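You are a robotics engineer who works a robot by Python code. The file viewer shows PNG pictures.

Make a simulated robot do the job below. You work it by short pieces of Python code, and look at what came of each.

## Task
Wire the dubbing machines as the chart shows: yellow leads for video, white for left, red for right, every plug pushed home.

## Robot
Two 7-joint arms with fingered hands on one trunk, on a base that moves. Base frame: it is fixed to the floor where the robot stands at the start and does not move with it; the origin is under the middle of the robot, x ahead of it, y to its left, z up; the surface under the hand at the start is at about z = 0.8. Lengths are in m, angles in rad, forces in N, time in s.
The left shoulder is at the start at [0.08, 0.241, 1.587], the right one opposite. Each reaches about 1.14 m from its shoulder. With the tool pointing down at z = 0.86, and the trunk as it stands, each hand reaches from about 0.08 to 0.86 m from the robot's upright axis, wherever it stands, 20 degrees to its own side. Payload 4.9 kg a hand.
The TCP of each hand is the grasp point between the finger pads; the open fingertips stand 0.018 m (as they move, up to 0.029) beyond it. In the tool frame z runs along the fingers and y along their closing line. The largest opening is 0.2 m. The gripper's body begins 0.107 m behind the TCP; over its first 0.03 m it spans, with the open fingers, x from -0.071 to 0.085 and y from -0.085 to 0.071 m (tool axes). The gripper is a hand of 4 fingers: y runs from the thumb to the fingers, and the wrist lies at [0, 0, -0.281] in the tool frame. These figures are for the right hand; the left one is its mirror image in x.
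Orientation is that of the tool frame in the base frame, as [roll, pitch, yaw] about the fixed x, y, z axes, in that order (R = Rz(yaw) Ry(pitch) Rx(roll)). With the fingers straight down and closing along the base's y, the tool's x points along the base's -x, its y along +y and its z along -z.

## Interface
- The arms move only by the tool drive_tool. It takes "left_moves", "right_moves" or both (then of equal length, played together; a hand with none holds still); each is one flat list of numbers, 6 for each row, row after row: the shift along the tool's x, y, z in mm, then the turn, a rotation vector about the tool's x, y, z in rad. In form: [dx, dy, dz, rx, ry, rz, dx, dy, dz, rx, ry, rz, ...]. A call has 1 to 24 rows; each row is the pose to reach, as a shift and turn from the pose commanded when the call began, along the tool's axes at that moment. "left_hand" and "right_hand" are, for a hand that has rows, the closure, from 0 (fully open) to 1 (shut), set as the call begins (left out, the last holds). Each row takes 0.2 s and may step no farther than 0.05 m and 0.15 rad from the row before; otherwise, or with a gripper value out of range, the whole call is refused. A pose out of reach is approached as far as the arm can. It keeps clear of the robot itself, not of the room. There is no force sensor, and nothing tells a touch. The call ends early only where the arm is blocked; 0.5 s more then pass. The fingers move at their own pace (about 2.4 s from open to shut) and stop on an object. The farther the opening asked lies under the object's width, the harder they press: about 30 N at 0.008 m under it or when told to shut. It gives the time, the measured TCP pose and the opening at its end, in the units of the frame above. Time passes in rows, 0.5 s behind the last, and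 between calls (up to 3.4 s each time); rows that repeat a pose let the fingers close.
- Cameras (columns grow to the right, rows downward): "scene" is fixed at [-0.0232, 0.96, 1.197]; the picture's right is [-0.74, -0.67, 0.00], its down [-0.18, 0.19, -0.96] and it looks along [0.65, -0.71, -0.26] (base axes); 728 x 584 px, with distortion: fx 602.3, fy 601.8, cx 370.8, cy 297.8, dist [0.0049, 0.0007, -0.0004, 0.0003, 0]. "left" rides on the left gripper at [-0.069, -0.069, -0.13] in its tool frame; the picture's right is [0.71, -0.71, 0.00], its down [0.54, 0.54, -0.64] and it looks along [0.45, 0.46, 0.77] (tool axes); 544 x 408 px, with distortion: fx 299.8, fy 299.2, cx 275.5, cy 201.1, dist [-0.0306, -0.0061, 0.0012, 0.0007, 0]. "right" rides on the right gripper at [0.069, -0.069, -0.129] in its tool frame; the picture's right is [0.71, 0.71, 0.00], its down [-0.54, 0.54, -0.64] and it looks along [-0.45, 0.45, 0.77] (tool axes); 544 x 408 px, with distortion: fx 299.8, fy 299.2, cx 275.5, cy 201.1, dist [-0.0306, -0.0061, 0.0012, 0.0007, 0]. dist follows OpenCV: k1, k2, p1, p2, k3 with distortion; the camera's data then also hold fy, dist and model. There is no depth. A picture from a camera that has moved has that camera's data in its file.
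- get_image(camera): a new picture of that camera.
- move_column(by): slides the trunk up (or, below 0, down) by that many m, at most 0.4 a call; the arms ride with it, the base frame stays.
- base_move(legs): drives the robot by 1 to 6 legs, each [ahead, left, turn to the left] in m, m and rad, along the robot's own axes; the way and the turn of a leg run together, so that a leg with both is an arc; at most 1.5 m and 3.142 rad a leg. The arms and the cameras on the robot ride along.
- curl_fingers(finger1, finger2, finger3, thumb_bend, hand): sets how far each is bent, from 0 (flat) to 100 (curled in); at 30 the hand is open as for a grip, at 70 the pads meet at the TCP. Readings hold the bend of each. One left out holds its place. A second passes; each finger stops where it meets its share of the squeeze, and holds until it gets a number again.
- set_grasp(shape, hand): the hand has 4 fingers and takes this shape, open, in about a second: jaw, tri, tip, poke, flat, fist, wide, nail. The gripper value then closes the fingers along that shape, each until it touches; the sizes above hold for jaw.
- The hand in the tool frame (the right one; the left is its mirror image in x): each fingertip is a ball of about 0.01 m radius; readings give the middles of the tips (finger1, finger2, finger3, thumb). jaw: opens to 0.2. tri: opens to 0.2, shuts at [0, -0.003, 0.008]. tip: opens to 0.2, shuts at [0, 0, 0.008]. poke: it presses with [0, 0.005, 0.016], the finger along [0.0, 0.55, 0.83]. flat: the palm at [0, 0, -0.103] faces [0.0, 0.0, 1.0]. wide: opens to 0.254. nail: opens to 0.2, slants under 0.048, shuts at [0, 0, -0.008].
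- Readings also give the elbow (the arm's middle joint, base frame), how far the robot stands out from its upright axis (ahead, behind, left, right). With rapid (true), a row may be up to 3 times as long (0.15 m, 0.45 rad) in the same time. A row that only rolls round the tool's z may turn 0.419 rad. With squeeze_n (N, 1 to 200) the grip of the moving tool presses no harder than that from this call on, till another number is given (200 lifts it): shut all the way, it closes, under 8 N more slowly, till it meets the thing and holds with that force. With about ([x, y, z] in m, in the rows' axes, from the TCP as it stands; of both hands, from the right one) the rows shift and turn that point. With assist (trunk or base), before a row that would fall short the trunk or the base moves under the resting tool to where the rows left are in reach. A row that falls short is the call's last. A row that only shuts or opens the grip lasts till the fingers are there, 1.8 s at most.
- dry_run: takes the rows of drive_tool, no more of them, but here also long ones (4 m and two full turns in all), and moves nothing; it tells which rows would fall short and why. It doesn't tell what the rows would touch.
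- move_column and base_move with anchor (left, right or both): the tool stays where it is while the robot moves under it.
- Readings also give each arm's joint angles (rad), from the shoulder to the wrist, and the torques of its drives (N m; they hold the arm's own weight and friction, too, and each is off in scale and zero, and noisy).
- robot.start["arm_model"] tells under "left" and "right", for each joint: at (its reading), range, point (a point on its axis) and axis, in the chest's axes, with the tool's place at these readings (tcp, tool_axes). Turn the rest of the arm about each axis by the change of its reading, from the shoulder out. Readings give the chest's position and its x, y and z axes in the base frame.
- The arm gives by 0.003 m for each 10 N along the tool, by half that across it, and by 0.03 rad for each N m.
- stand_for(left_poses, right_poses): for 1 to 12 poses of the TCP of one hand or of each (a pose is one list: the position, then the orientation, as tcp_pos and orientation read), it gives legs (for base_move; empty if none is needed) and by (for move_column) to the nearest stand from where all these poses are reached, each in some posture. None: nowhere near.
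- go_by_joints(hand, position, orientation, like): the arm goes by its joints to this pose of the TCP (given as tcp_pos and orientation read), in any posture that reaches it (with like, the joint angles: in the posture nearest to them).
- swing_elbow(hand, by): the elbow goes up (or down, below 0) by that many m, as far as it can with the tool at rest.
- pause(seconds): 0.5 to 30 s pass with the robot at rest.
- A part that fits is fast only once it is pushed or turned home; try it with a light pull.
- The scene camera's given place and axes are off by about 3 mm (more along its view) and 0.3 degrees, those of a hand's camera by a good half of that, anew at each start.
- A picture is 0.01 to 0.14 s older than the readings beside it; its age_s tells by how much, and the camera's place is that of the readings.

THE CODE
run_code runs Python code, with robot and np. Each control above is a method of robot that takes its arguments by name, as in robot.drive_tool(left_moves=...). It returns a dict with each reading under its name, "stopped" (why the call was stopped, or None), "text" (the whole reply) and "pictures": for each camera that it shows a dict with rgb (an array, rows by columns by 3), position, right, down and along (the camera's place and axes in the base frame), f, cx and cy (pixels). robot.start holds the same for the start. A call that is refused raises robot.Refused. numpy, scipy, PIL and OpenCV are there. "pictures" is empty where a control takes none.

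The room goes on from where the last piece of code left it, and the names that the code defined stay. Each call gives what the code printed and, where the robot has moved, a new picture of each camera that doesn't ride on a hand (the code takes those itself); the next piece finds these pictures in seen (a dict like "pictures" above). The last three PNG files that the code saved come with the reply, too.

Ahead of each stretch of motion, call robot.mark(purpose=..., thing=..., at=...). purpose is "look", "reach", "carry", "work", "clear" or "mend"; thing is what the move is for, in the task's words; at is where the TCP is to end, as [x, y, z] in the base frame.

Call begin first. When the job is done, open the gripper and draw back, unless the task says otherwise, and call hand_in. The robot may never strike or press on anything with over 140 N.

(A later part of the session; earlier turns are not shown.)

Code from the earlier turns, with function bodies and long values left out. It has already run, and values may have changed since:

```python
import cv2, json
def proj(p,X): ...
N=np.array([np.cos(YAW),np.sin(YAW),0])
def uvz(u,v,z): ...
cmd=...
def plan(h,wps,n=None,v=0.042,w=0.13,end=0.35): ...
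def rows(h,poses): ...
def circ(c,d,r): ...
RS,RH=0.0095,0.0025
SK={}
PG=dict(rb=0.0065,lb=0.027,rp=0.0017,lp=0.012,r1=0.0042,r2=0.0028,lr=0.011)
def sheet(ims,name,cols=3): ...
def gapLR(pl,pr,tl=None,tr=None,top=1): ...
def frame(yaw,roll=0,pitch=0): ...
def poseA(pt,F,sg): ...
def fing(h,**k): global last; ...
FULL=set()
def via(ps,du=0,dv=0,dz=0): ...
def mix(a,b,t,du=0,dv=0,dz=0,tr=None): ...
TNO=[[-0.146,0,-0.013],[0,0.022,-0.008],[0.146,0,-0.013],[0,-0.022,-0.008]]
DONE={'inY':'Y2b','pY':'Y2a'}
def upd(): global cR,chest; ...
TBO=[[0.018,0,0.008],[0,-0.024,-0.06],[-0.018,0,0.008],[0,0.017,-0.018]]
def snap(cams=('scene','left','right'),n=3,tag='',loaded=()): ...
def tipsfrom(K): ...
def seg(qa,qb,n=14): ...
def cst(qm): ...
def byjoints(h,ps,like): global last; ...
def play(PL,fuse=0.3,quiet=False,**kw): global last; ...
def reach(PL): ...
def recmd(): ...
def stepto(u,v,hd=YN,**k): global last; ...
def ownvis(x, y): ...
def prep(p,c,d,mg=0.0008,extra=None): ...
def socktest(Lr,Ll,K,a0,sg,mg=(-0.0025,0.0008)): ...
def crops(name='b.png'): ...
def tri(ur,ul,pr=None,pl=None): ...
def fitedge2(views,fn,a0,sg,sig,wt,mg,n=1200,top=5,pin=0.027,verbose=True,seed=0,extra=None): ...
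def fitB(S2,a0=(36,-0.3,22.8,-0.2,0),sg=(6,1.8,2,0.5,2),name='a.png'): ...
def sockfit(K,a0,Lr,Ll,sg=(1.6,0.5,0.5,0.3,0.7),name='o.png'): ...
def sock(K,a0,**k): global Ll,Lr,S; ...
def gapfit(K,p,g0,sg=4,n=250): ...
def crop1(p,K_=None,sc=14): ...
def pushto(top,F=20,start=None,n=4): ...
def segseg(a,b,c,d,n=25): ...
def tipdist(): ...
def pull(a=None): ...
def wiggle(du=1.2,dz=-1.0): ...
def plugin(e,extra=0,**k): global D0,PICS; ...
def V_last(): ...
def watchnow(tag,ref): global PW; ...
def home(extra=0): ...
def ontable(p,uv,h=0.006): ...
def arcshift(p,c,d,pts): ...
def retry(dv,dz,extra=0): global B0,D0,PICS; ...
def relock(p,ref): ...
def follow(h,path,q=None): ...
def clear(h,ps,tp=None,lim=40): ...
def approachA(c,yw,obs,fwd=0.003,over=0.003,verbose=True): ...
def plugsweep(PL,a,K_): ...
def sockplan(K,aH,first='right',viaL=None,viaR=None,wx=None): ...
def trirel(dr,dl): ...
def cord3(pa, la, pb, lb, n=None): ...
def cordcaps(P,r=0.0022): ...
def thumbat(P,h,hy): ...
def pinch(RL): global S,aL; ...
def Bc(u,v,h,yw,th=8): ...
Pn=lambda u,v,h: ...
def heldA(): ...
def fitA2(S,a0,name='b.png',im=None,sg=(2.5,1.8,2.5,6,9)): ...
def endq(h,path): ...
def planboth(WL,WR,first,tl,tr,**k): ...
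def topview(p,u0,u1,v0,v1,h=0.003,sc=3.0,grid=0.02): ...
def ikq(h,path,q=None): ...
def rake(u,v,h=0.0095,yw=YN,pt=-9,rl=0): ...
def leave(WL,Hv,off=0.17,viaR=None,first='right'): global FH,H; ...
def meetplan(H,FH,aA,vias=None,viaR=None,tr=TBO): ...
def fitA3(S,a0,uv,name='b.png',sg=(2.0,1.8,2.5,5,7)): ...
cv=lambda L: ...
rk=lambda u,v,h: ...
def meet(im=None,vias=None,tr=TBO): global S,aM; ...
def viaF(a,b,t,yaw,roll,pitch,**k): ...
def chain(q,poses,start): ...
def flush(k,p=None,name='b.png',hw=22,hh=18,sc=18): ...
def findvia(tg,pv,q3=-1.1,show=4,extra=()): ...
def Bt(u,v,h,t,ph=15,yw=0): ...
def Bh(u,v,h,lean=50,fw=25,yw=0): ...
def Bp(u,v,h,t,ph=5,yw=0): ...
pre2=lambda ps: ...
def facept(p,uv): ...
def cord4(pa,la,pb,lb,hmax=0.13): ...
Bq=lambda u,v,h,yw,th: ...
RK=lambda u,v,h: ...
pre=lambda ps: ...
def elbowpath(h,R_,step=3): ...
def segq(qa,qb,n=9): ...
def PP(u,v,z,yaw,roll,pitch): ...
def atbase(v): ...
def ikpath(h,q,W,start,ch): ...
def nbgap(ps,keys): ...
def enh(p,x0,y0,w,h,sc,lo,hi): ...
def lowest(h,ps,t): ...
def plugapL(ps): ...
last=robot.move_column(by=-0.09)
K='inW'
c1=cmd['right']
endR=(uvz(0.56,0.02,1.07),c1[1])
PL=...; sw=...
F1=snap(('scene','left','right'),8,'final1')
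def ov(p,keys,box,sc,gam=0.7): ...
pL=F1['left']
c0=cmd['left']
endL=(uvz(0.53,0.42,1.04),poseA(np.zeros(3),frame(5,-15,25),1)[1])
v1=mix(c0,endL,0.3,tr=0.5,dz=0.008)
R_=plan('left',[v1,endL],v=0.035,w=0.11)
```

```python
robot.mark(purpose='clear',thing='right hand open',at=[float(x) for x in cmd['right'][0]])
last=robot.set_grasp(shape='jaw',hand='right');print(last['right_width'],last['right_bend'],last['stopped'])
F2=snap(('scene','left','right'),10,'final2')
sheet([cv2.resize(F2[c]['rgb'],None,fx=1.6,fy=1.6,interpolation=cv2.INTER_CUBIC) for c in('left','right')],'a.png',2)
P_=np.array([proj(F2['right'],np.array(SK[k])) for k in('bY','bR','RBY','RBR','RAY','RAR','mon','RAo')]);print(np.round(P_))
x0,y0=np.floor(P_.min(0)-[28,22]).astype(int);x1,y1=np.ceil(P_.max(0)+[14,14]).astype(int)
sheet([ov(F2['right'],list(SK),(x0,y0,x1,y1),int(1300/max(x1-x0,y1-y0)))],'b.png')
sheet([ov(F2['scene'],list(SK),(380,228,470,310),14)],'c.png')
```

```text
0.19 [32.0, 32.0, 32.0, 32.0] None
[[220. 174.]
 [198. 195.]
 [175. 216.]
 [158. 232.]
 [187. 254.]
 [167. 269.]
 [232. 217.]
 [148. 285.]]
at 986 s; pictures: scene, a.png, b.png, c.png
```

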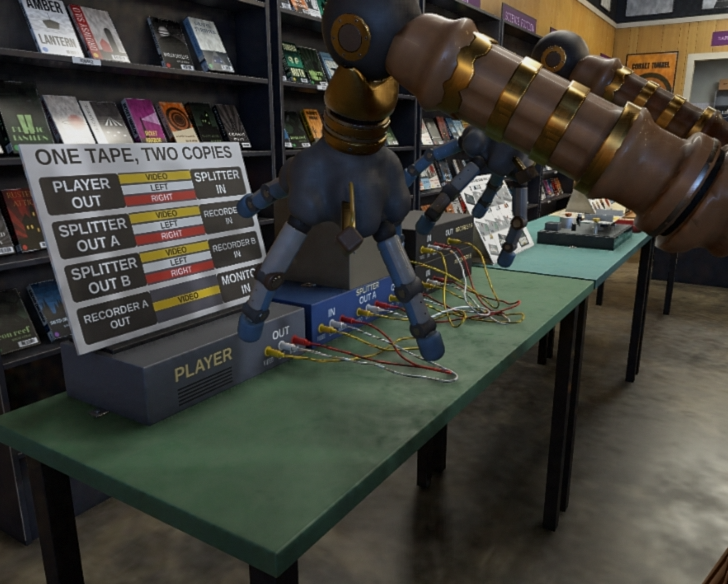

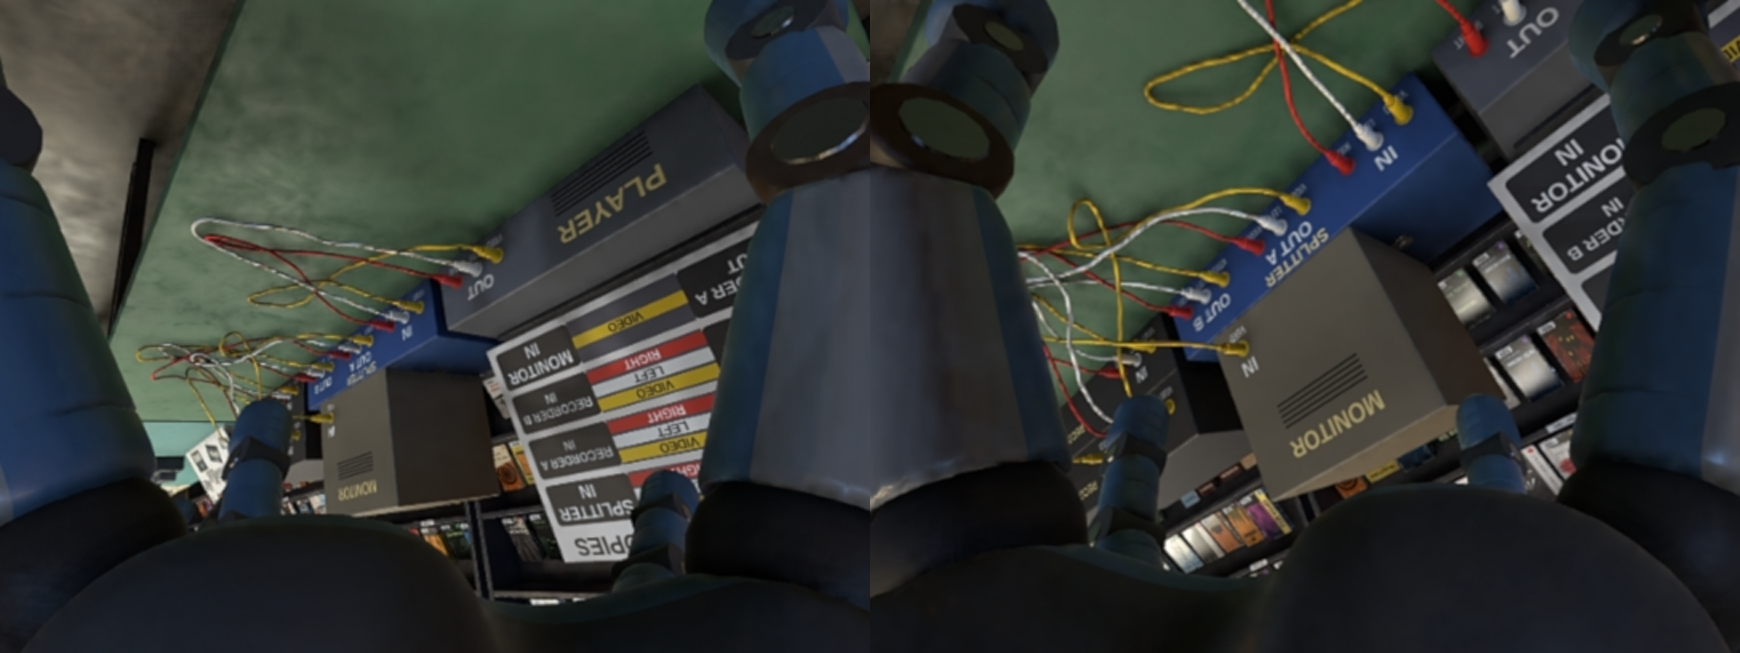

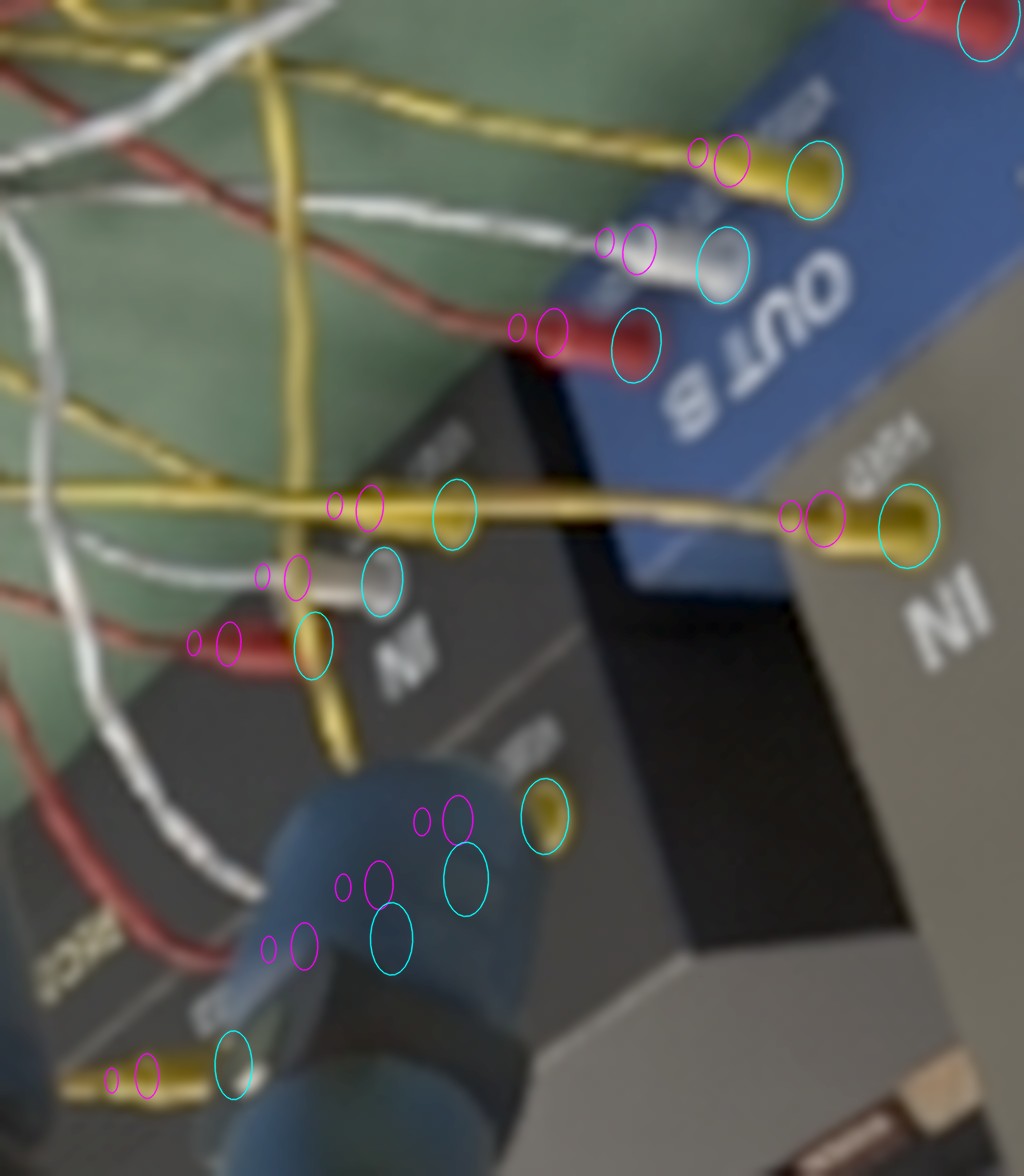

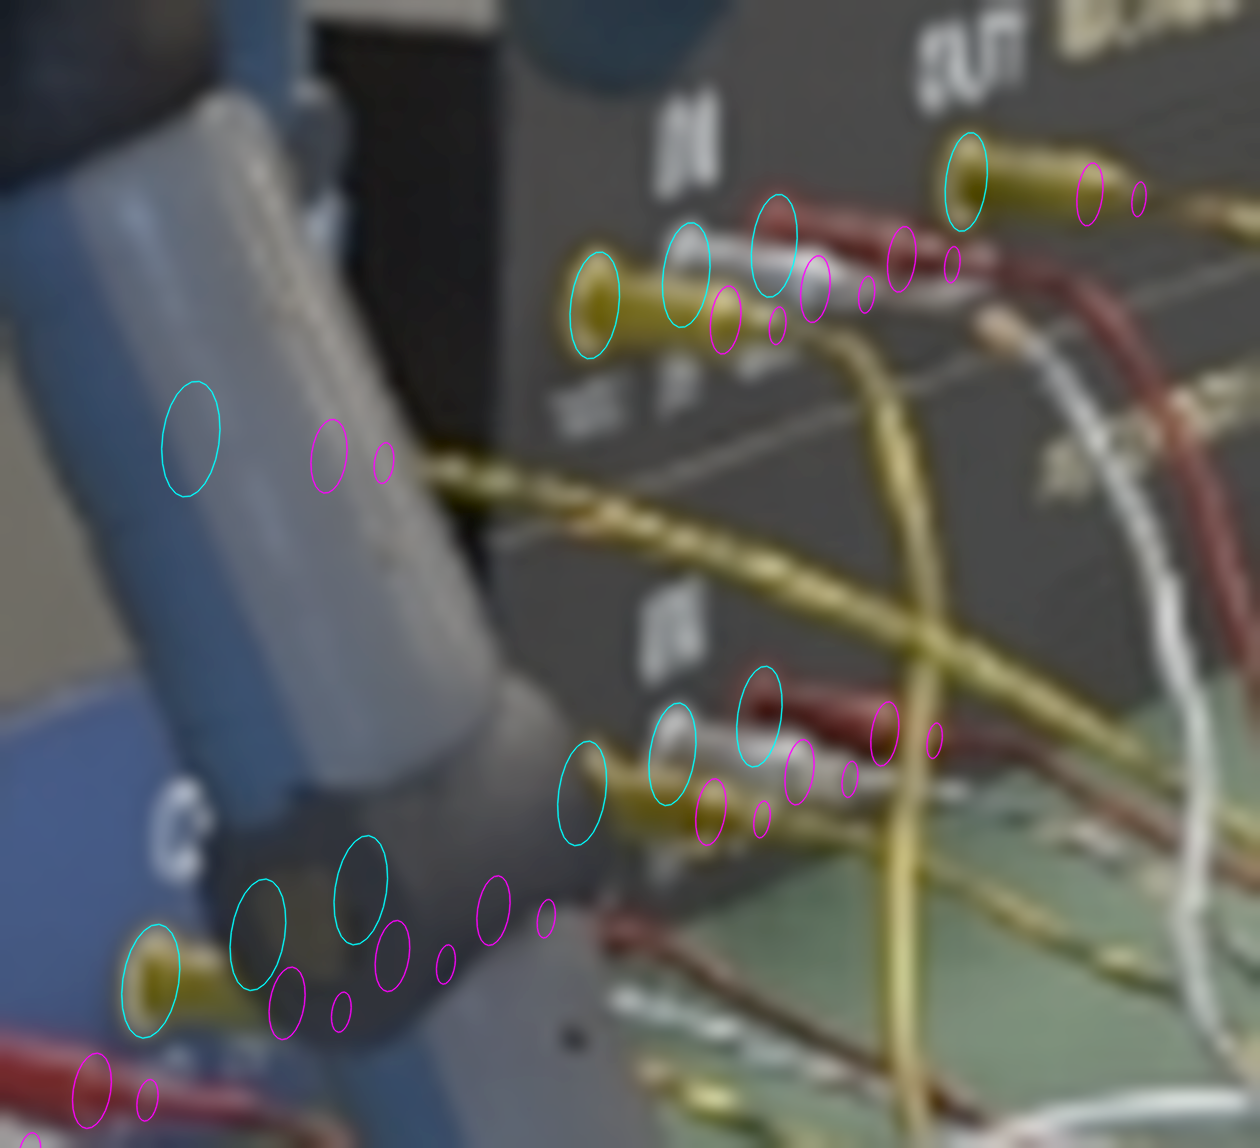

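```python
a=robot.start['pictures']['scene']['rgb'];b=F2['scene']['rgb']
sheet([a,b],'a.png',2)
d=np.clip(np.abs(cv2.GaussianBlur(a.astype(float),(0,0),0.8)-cv2.GaussianBlur(b.astype(float),(0,0),0.8))*3,0,255).astype(np.uint8)
sheet([cv2.resize(d,None,fx=1.5,fy=1.5)],'b.png')
print(DONE,len(DONE))
```

```text
{'inY': 'Y2b', 'pY': 'Y2a', 'RBW': 'W3a', 'bW': 'W3b', 'RBY': 'Y4a', 'bY': 'Y4b', 'RBR': 'R2b', 'bR': 'R2a', 'aR': 'R1b', 'RAR': 'R1a', 'aY': 'Y3a', 'RAY': 'Y3b', 'pR': 'R3a', 'inR': 'R3b', 'RAo': 'Y1a', 'mon': 'Y1b', 'aW': 'W2b', 'RAW': 'W2a', 'inW': 'W1b', 'pW': 'W1a'} 20
at 986 s; pictures: a.png, b.png
```

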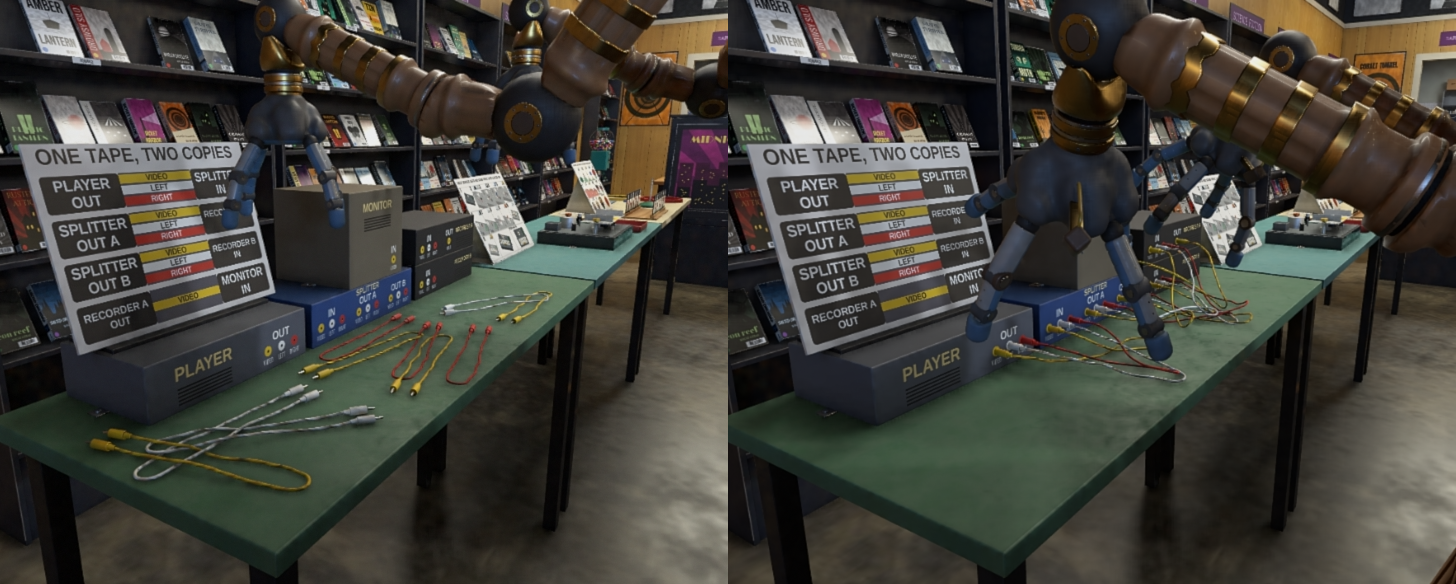

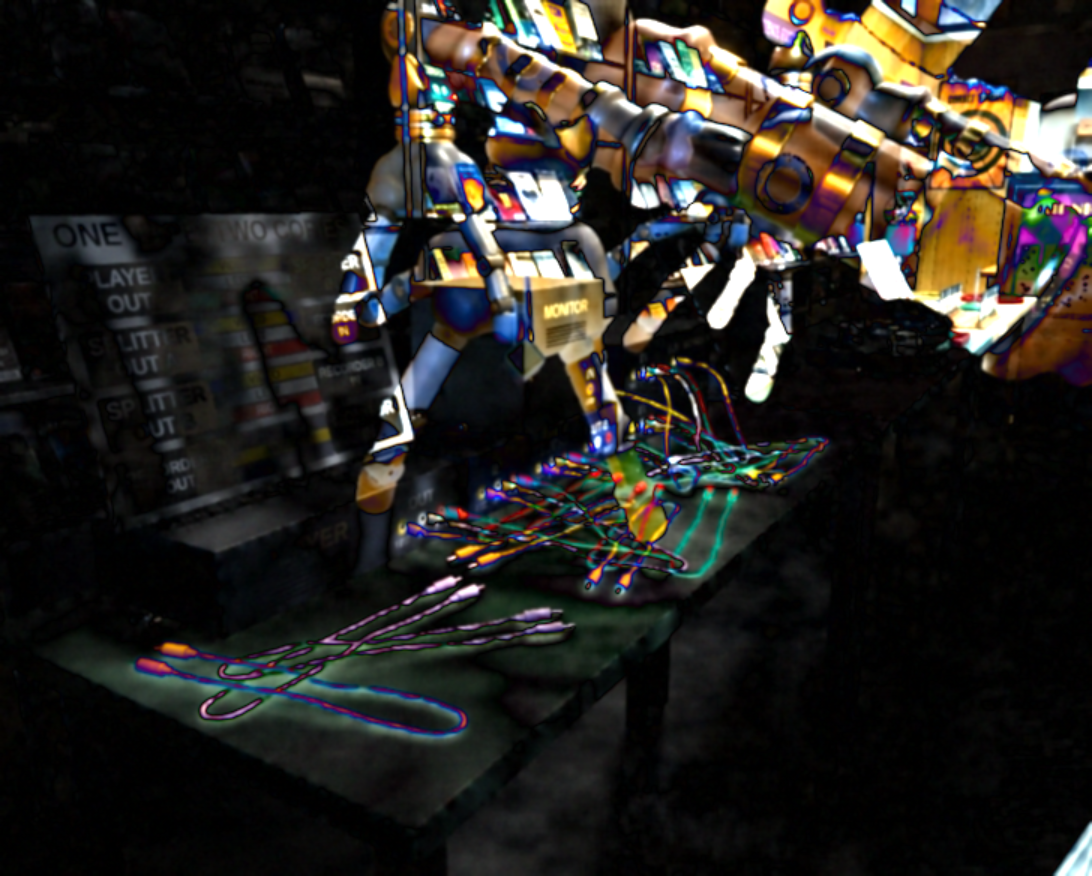

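Request:
hand_in()

```text
Handed in.
```

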